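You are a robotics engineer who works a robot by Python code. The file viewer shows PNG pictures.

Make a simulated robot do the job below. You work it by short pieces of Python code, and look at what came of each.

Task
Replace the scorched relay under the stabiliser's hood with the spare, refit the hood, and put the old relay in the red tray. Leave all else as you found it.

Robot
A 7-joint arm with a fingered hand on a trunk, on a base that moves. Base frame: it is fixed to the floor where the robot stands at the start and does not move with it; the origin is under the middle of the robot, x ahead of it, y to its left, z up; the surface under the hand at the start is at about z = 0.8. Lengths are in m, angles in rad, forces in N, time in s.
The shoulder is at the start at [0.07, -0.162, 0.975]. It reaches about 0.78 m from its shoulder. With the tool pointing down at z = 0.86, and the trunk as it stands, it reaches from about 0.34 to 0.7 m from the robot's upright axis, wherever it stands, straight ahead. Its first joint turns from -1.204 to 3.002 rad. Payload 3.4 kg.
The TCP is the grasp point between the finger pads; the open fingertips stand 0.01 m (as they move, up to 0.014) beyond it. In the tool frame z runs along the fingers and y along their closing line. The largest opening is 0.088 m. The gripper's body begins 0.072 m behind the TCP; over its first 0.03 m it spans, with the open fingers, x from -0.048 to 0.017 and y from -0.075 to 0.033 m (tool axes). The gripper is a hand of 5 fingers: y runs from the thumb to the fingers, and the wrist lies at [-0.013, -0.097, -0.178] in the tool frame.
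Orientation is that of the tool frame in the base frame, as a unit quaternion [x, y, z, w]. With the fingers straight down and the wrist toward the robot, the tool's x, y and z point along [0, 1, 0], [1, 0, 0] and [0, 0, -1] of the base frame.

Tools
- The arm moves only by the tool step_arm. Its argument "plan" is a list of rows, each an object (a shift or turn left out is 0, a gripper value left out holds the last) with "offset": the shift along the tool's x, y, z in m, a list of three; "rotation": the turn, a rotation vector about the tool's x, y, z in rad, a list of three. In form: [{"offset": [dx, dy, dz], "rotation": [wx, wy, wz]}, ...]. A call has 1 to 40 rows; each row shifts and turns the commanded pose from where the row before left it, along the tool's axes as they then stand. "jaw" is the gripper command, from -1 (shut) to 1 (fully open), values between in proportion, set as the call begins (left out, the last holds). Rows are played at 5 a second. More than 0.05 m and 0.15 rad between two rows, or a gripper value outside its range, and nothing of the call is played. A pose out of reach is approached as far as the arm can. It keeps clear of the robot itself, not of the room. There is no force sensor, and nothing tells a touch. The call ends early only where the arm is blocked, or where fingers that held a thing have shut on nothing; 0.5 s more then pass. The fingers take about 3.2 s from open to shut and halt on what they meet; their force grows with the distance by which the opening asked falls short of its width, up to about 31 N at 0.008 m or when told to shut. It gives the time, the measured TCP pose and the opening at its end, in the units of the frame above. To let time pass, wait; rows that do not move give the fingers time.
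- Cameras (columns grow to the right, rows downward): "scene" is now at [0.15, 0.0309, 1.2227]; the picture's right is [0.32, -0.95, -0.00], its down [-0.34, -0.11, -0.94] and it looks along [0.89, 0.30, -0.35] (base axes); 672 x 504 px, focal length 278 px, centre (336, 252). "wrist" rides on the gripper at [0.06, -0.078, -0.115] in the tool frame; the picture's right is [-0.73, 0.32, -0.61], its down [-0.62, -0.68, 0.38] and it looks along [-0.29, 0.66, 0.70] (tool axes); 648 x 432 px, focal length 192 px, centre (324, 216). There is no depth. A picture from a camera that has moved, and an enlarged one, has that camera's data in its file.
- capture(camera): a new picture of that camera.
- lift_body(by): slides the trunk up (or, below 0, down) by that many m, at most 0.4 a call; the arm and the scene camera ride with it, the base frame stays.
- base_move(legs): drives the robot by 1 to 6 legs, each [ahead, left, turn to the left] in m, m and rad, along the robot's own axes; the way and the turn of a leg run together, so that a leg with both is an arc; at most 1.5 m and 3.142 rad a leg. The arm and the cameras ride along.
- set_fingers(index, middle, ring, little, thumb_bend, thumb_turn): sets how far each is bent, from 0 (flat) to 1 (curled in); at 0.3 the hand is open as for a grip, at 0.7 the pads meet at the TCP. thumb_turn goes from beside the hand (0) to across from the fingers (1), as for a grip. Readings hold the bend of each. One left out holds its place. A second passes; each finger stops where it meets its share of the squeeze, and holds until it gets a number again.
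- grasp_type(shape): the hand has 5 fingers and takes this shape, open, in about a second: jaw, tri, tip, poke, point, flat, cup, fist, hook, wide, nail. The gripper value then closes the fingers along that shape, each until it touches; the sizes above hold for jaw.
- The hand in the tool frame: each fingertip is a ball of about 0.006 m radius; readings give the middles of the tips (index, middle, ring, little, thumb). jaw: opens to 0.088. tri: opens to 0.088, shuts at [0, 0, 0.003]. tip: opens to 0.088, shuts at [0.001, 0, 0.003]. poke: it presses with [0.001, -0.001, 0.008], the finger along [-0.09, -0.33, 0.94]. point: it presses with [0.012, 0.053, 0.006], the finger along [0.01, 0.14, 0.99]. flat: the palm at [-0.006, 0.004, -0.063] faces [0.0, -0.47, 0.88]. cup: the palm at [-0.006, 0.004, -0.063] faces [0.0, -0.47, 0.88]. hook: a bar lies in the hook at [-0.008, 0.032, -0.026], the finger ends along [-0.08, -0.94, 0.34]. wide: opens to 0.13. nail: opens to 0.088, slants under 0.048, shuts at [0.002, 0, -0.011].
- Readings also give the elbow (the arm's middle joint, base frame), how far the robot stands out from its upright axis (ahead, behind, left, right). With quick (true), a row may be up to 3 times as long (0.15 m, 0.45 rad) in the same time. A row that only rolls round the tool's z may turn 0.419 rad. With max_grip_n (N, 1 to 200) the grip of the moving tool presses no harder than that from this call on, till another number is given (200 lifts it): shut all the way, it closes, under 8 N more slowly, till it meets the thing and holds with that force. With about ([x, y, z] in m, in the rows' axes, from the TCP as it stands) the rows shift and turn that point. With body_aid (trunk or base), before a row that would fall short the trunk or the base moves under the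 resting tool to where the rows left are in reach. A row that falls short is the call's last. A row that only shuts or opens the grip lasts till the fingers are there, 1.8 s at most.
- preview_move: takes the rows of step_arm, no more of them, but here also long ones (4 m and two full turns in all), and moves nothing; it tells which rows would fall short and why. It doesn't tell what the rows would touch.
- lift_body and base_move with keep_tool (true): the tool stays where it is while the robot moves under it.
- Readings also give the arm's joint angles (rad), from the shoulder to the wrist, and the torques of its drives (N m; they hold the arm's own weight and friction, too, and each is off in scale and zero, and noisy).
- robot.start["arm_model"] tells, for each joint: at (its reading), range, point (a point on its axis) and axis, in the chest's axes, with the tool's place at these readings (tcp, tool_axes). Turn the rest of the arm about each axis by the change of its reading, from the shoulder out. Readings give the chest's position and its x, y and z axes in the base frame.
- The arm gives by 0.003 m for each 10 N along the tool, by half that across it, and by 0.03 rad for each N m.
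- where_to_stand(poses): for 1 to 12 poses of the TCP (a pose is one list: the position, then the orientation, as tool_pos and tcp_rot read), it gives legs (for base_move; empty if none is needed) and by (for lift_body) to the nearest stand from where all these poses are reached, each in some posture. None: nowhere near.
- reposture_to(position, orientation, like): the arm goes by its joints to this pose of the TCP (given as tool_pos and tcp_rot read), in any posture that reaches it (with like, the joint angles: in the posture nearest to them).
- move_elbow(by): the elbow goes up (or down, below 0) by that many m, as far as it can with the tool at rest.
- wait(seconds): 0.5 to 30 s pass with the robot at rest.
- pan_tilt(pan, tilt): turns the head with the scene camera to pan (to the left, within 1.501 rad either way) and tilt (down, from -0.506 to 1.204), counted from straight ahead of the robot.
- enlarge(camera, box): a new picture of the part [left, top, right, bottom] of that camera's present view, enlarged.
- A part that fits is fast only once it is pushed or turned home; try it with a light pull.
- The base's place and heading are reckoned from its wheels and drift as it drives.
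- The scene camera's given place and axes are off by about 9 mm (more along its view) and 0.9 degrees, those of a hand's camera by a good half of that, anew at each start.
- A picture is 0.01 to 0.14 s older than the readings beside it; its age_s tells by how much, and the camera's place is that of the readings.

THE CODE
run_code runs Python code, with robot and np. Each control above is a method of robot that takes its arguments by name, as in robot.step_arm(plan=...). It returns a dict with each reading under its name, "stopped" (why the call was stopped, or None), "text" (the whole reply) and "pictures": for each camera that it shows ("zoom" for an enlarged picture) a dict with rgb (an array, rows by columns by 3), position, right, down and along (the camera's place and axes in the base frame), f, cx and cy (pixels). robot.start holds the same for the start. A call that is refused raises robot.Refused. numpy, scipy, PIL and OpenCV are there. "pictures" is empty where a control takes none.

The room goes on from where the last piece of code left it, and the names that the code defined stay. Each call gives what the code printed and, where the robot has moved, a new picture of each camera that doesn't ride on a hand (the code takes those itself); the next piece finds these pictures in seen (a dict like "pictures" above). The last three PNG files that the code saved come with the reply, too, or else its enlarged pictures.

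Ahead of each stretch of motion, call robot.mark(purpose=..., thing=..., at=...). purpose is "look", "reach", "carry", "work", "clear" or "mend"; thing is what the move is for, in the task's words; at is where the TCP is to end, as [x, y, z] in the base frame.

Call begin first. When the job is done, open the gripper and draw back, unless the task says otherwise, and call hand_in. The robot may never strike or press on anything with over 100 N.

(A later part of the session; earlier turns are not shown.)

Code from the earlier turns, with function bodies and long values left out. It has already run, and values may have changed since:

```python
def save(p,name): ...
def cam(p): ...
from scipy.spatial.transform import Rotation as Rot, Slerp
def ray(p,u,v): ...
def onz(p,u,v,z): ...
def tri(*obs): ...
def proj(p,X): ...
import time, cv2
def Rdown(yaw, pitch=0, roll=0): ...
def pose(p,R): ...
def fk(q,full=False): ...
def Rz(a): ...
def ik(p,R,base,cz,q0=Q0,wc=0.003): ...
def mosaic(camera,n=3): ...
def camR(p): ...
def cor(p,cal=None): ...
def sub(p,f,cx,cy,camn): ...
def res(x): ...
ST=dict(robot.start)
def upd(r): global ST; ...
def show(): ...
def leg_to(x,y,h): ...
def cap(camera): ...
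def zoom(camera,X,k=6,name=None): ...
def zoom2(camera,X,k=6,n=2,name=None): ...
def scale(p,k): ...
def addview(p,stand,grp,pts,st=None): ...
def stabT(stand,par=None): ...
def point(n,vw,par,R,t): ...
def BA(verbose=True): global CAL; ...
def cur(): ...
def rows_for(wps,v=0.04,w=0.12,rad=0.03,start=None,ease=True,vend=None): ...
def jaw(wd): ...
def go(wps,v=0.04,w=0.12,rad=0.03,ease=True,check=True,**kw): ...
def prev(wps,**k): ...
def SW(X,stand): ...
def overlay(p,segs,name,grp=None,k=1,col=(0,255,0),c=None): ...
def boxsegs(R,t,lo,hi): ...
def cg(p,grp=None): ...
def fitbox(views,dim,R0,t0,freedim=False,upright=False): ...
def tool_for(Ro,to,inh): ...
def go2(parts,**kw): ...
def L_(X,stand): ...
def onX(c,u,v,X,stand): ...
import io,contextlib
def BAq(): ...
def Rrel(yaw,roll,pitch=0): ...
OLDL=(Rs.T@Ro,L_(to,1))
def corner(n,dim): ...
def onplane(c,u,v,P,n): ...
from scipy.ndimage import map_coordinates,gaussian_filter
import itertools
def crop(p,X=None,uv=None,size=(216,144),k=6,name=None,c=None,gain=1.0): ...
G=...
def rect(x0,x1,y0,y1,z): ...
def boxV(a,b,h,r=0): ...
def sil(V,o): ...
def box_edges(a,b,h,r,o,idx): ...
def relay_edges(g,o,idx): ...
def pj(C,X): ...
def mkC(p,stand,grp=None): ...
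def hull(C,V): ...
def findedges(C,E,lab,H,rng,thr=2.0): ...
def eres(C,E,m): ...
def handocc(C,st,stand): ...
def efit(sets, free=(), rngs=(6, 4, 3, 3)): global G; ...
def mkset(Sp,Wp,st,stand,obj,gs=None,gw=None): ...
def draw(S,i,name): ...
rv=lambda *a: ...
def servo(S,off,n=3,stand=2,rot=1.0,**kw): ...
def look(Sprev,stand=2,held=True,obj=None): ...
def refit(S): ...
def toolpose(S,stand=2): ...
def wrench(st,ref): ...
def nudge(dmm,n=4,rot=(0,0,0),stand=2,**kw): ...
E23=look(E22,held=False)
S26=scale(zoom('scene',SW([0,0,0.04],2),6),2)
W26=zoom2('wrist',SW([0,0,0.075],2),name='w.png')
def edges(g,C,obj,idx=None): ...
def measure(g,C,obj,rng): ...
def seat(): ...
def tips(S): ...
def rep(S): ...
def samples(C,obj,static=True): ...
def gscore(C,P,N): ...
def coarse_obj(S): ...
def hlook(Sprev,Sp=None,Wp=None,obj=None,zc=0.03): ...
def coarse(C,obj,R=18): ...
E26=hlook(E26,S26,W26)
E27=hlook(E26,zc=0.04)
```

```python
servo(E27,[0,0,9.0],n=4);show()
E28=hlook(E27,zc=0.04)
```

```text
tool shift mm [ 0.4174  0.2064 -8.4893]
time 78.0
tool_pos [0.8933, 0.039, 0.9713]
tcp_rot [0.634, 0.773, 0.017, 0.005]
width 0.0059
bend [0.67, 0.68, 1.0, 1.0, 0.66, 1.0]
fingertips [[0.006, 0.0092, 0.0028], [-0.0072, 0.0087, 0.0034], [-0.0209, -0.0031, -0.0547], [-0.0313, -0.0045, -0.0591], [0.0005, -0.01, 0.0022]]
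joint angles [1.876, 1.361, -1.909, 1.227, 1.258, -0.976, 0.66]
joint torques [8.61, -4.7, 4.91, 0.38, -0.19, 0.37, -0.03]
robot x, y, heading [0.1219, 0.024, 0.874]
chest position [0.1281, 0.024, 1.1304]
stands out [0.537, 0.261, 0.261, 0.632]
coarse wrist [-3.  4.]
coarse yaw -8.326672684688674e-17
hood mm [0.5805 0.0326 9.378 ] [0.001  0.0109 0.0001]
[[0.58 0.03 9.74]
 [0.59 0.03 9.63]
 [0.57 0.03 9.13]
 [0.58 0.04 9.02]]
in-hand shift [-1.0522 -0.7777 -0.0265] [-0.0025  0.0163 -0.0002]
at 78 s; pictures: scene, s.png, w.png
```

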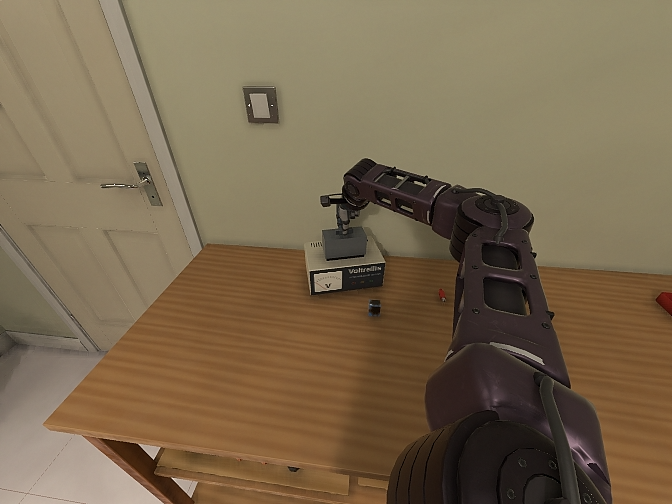

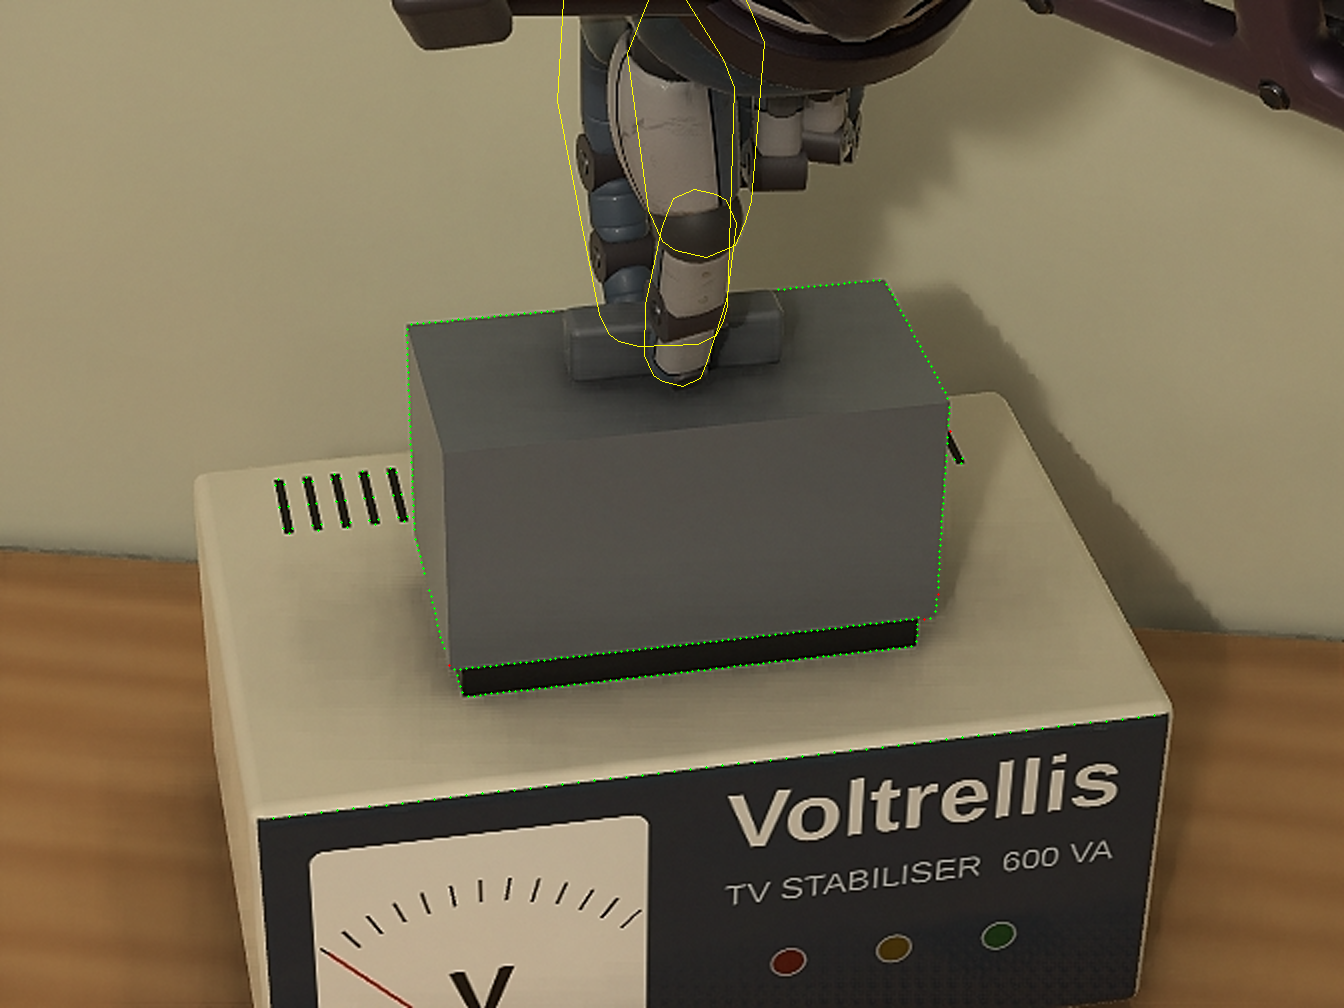

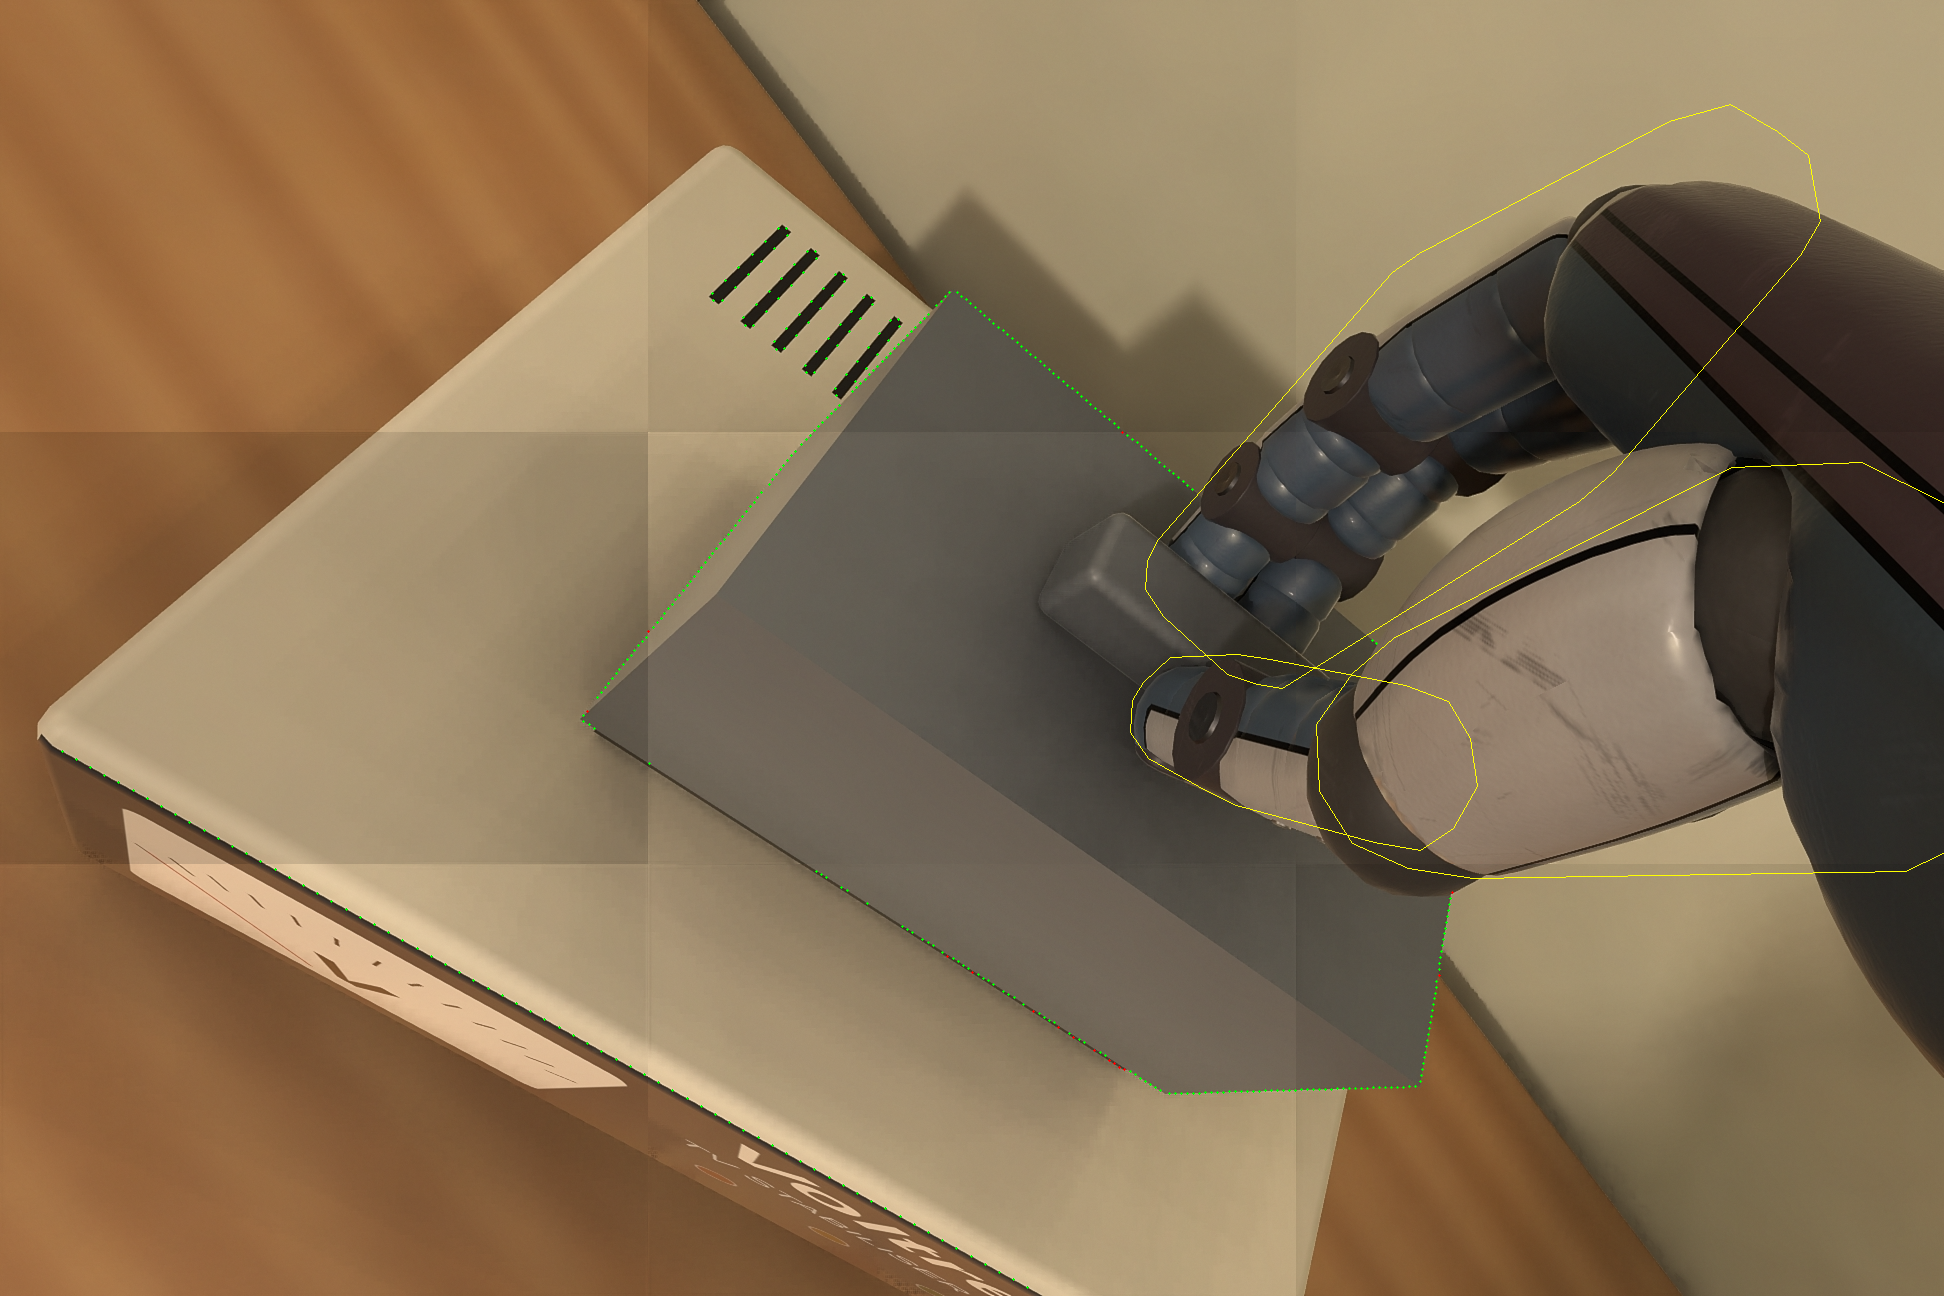

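```python
TREF=np.mean([E27['st']['joint torques'],E28['st']['joint torques']],0)
robot.mark(purpose="work", thing="stabiliser's hood", at=SW([0,0,0.066],2).tolist())
nudge([-1.4,-0.3,-16],n=6);show();print(wrench(ST,TREF))
E29=hlook(E28,zc=0.04)
```

```text
time 79.5
tool_pos [0.89, 0.039, 0.9618]
tcp_rot [0.633, 0.774, 0.022, 0.005]
width 0.0064
bend [0.67, 0.68, 1.0, 1.0, 0.66, 1.0]
fingertips [[0.006, 0.0092, 0.0028], [-0.0072, 0.0087, 0.0034], [-0.0209, -0.0031, -0.0547], [-0.0313, -0.0045, -0.0591], [-0.001, -0.0103, 0.0026]]
joint angles [1.843, 1.365, -1.913, 1.236, 1.25, -0.937, 0.681]
joint torques [2.88, -2.31, 0.72, 1.97, 0.77, -0.7, -0.15]
robot x, y, heading [0.1219, 0.024, 0.874]
chest position [0.1258, 0.0227, 1.132]
stands out [0.536, 0.261, 0.261, 0.63]
[ -2.4231   1.3994 -12.0498]
coarse wrist [-8. 10.]
coarse yaw -8.326672684688674e-17
hood mm [-0.0708  0.0703  0.1324] [ 0.0006 -0.0022 -0.0044]
[[ 0.17  0.19  0.1 ]
 [-0.31  0.19  0.04]
 [ 0.17 -0.05  0.23]
 [-0.32 -0.05  0.16]]
in-hand shift [ 0.6491 -0.5728  0.8143] [-0.004  -0.0069 -0.0052]
at 80 s; pictures: scene, s.png, w.png
```

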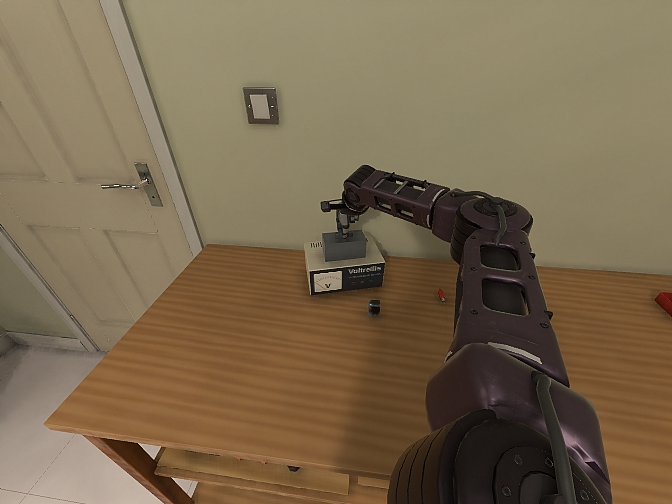

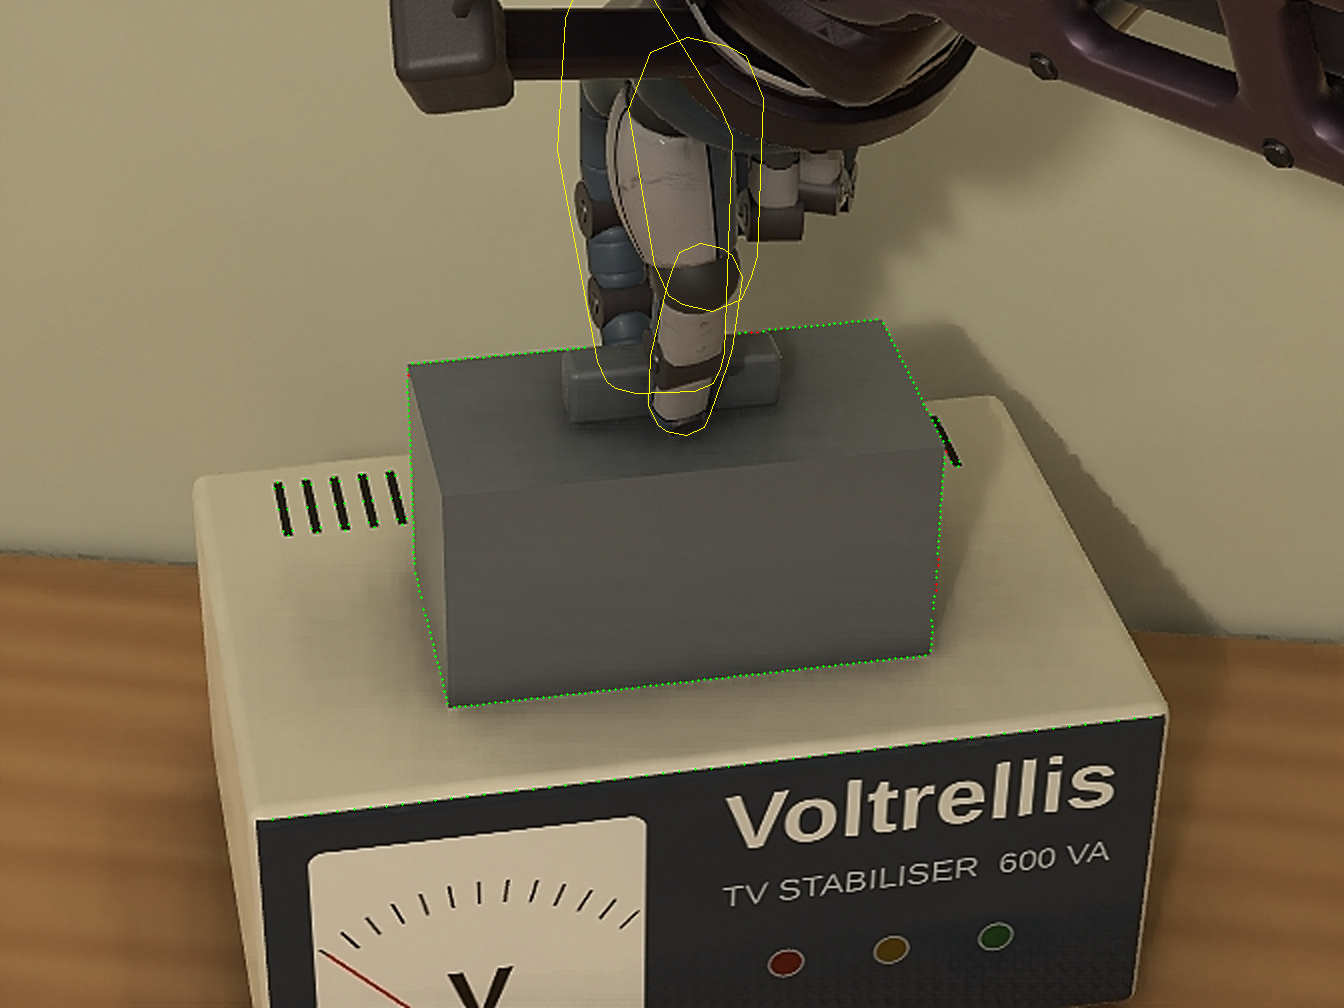

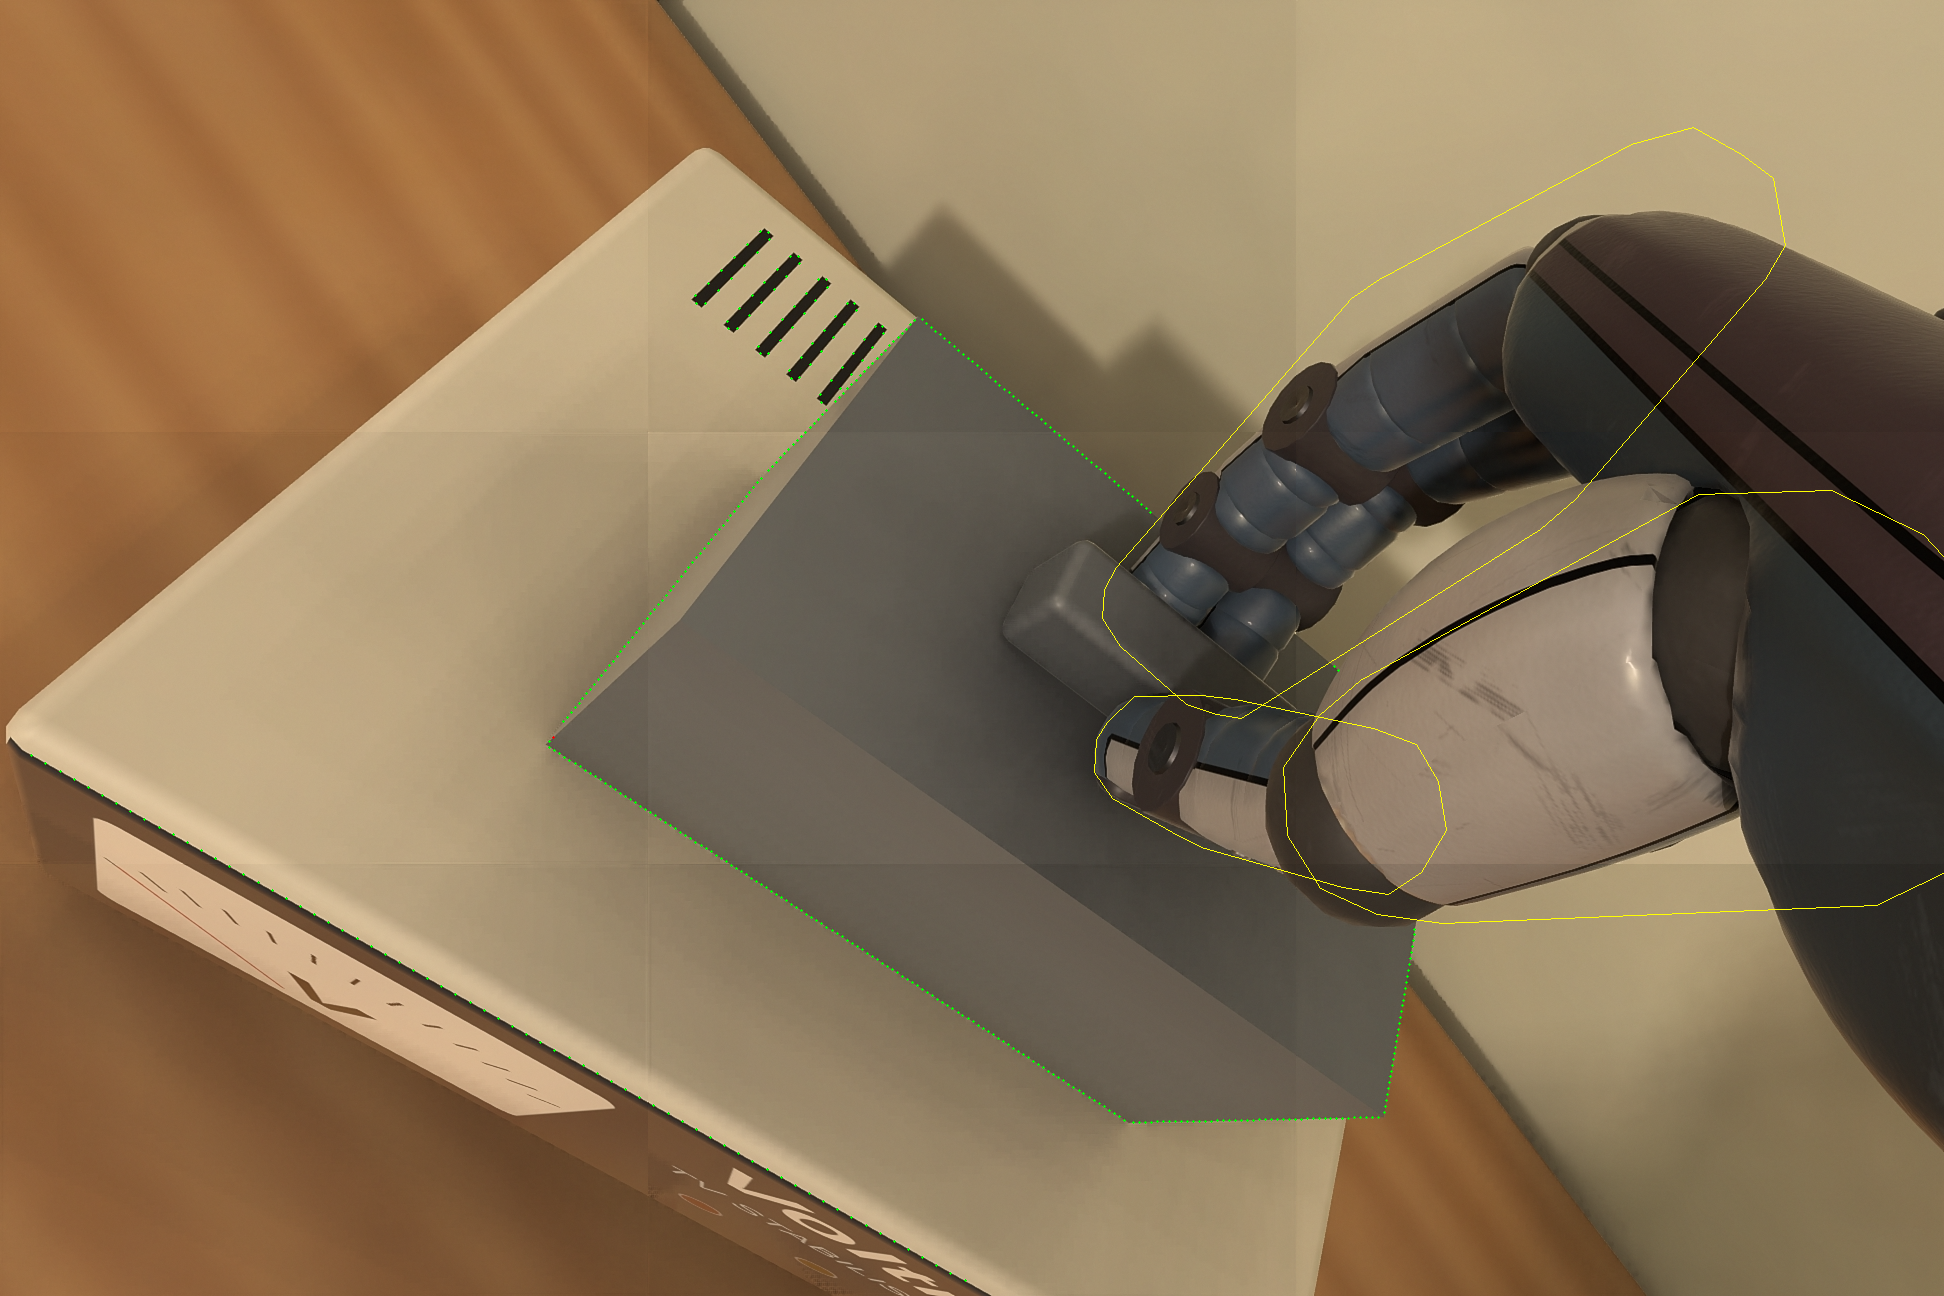

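```python
nudge([0,-0.4,9.0],n=3);show();print(wrench(ST,TREF))
E30=hlook(E29,zc=0.04,obj=E29['obj'])
So=scale(zoom('scene',SW(OLDL[1],2)+[0,0,0.02],6),2);save(So,'o.png')
```

```text
time 80.7
tool_pos [0.8902, 0.039, 0.9628]
tcp_rot [0.633, 0.774, 0.018, 0.005]
width 0.0064
bend [0.67, 0.68, 1.0, 1.0, 0.66, 1.0]
fingertips [[0.006, 0.0092, 0.0028], [-0.0072, 0.0087, 0.0034], [-0.0209, -0.0031, -0.0547], [-0.0313, -0.0045, -0.0591], [0.0007, -0.0099, 0.0017]]
joint angles [1.848, 1.367, -1.908, 1.239, 1.25, -0.953, 0.675]
joint torques [8.4, -2.97, 4.48, 0.44, -0.43, 0.23, 0.02]
robot x, y, heading [0.1218, 0.0241, 0.874]
chest position [0.1278, 0.0238, 1.132]
stands out [0.536, 0.261, 0.261, 0.631]
[-0.0532 -1.2644  0.0711]
coarse wrist [-5.  8.]
coarse yaw -8.326672684688674e-17
hood mm [-0.0778  0.1069  0.1684] [ 0.0007 -0.0025 -0.0045]
[[ 0.17  0.23  0.14]
 [-0.33  0.23  0.06]
 [ 0.17 -0.02  0.27]
 [-0.33 -0.02  0.2 ]]
in-hand shift [-0.0071  0.0366  0.036 ] [ 0.0001 -0.0002 -0.0001]
at 81 s; pictures: scene, s.png, w.png, o.png
```

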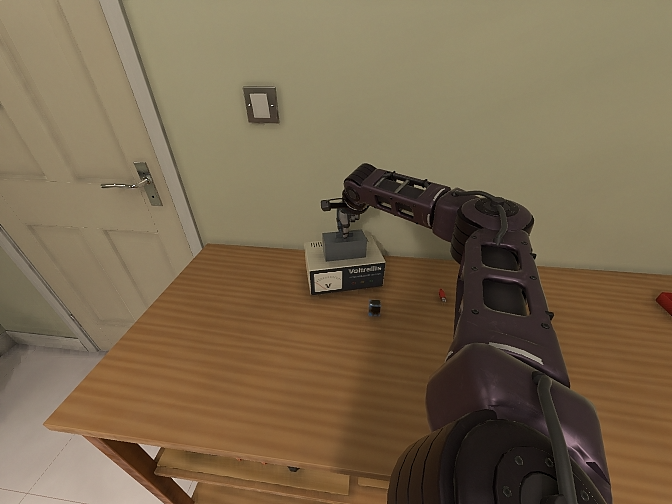

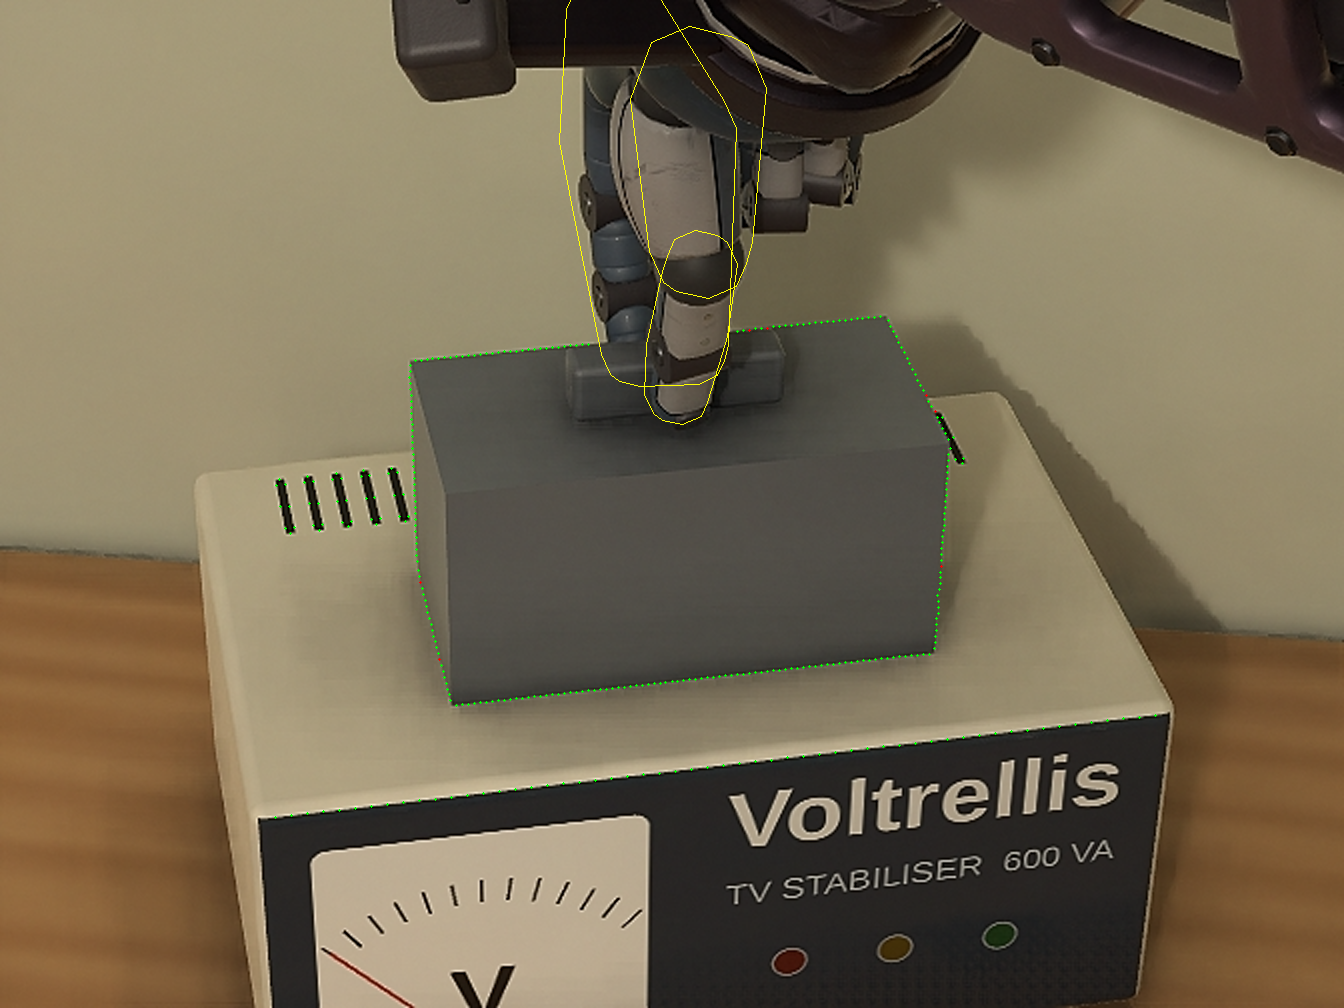

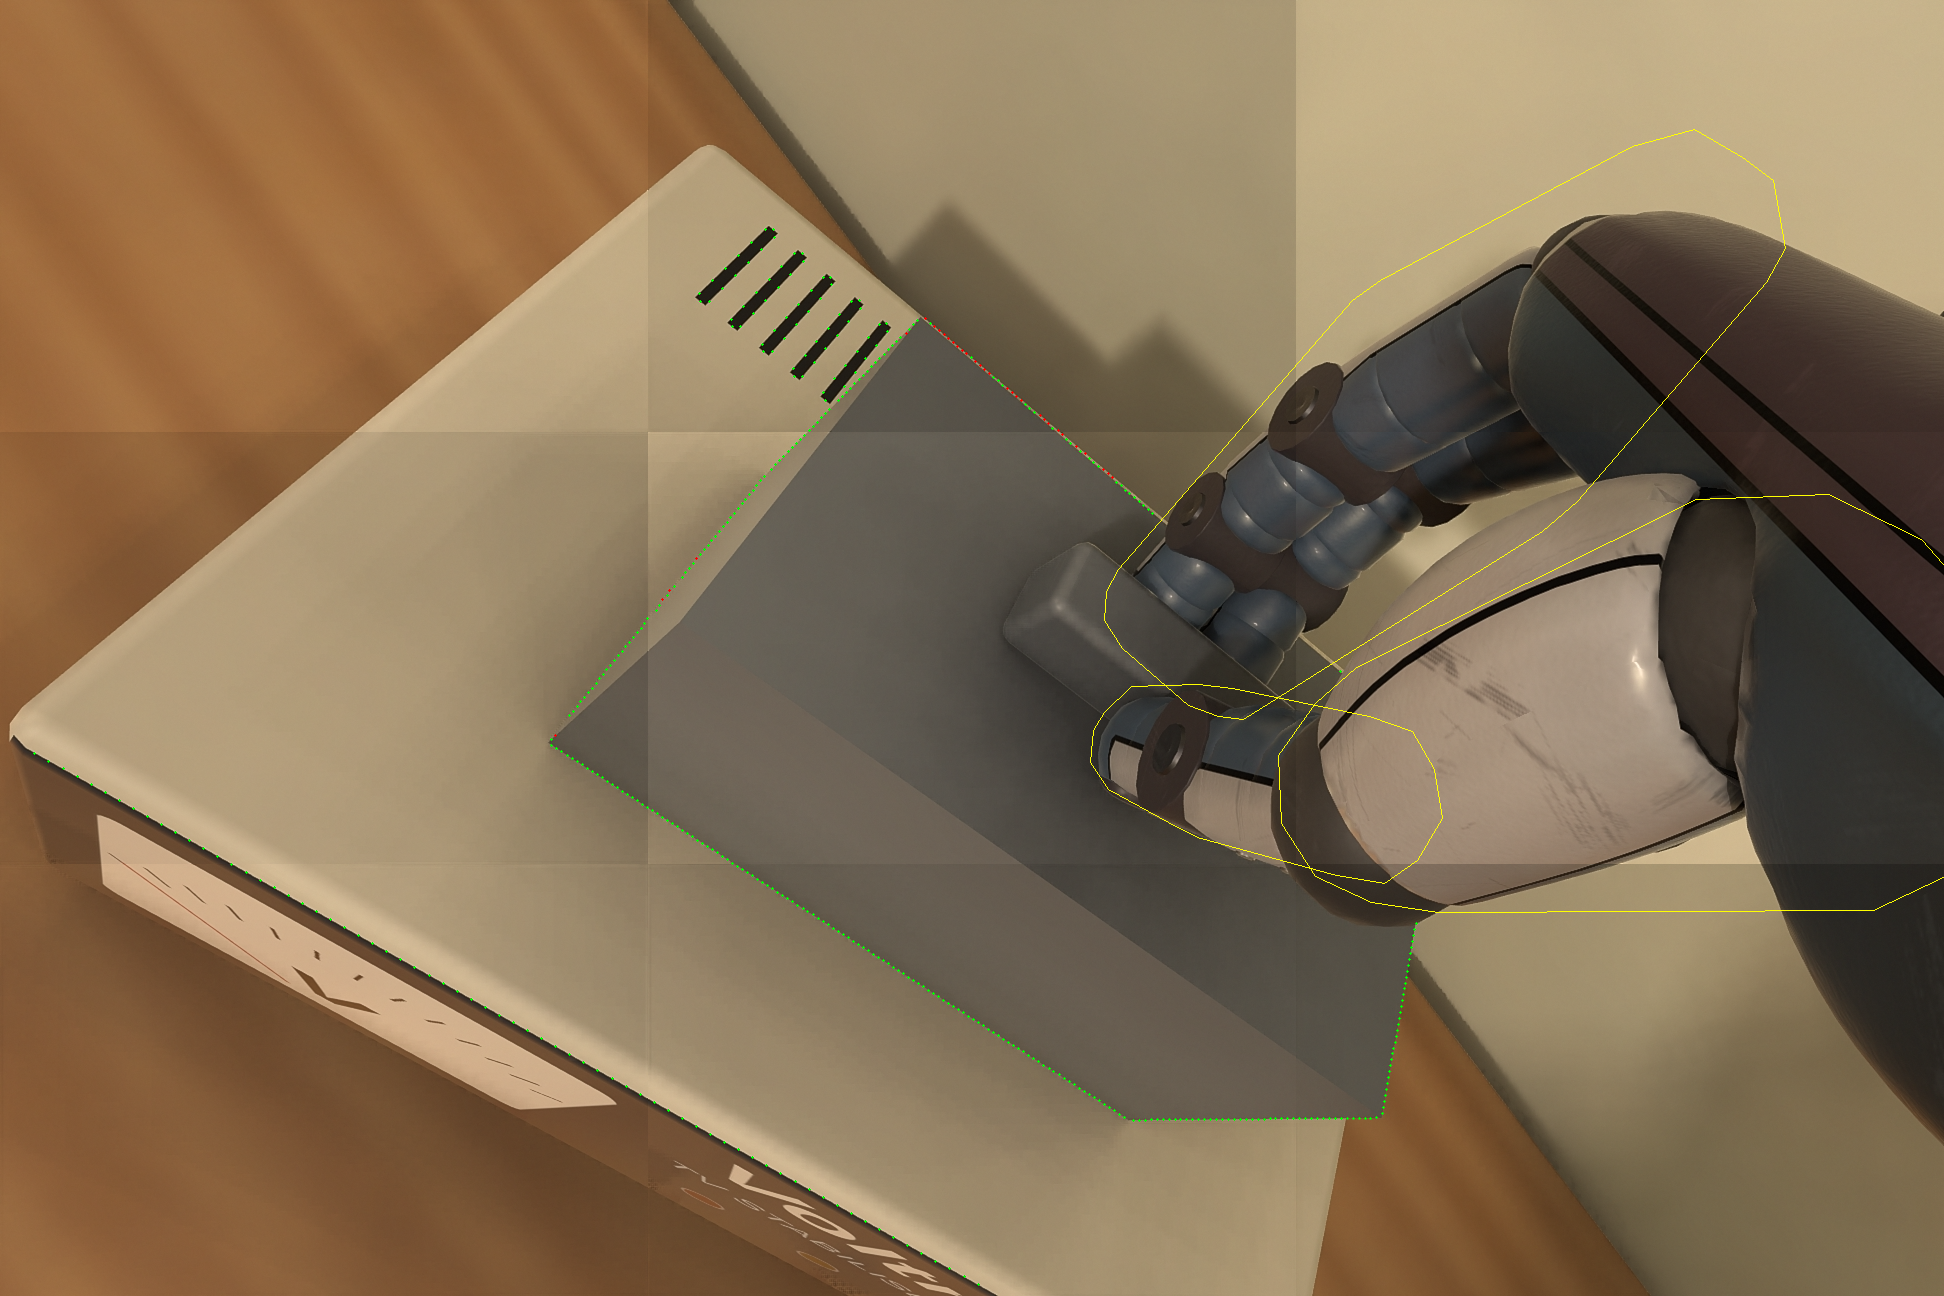

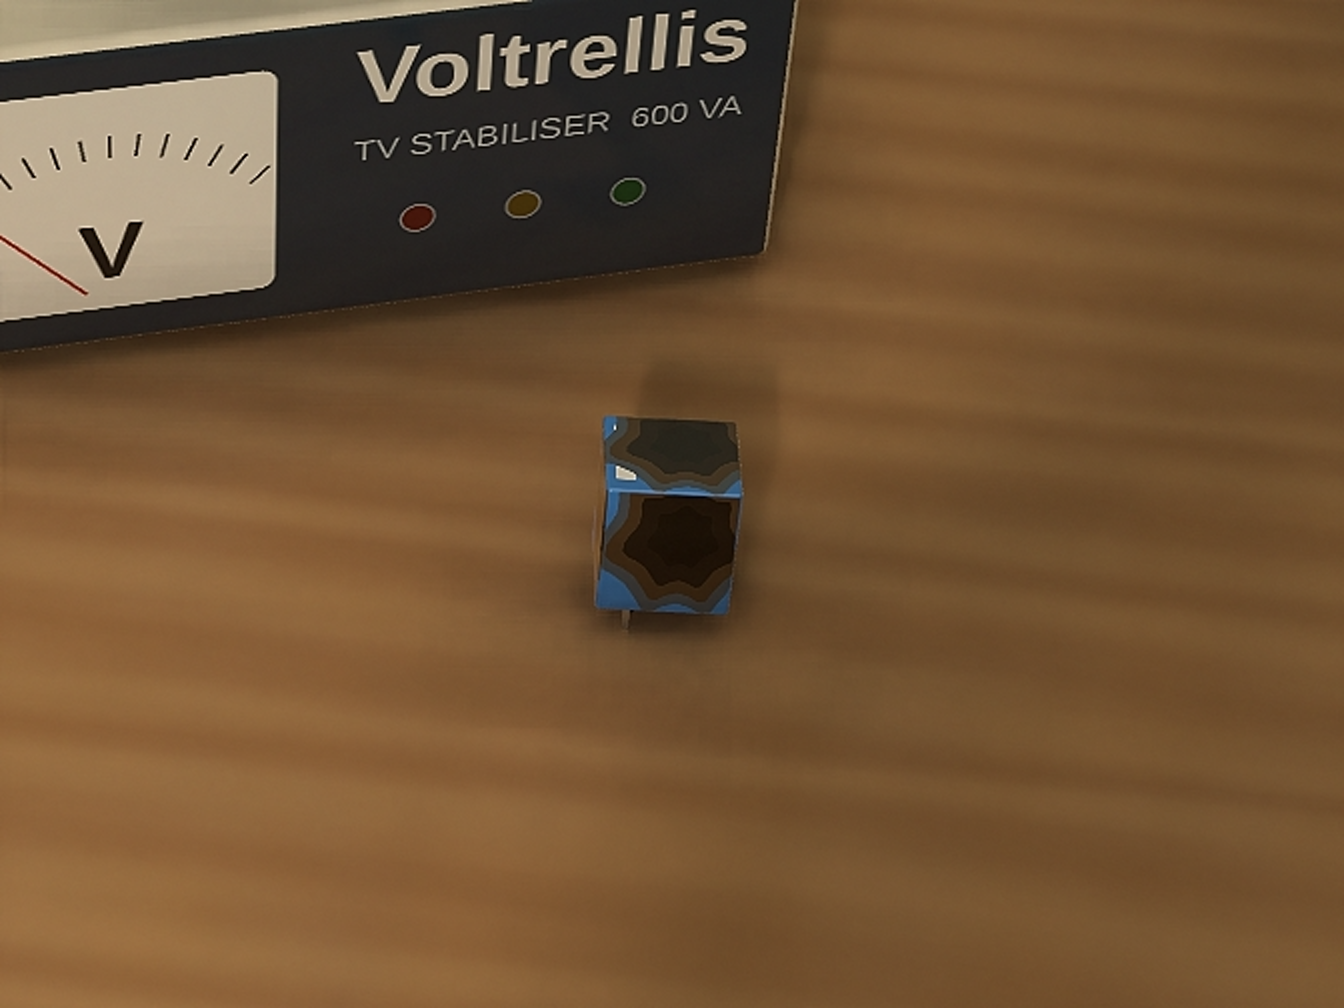

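```python
nudge([0,0.3,2.0],n=1);show();print(wrench(ST,TREF))
E31=hlook(E30,zc=0.04,obj=E30['obj'])
```

```text
time 81.2
tool_pos [0.8904, 0.039, 0.9633]
tcp_rot [0.633, 0.774, 0.017, 0.004]
width 0.0063
bend [0.67, 0.68, 1.0, 1.0, 0.66, 1.0]
fingertips [[0.006, 0.0092, 0.0028], [-0.0072, 0.0087, 0.0034], [-0.0209, -0.0031, -0.0547], [-0.0313, -0.0045, -0.0591], [0.0007, -0.0099, 0.0017]]
joint angles [1.85, 1.367, -1.906, 1.239, 1.25, -0.958, 0.675]
joint torques [10.69, -3.16, 6.76, 0.07, -0.66, 0.81, -0.01]
robot x, y, heading [0.1218, 0.024, 0.874]
chest position [0.1283, 0.0236, 1.132]
stands out [0.536, 0.261, 0.261, 0.631]
[ 0.1405 -1.5524  6.0723]
coarse wrist [-5.  8.]
coarse yaw -8.326672684688674e-17
hood mm [-0.0702  0.0745  0.1498] [ 0.0007 -0.002  -0.0044]
[[ 0.18  0.2   0.13]
 [-0.31  0.2   0.05]
 [ 0.17 -0.05  0.25]
 [-0.32 -0.05  0.17]]
in-hand shift [ 0.0076 -0.0324 -0.0186] [0.0001 0.0004 0.0001]
at 81 s; pictures: scene, s.png, w.png
```

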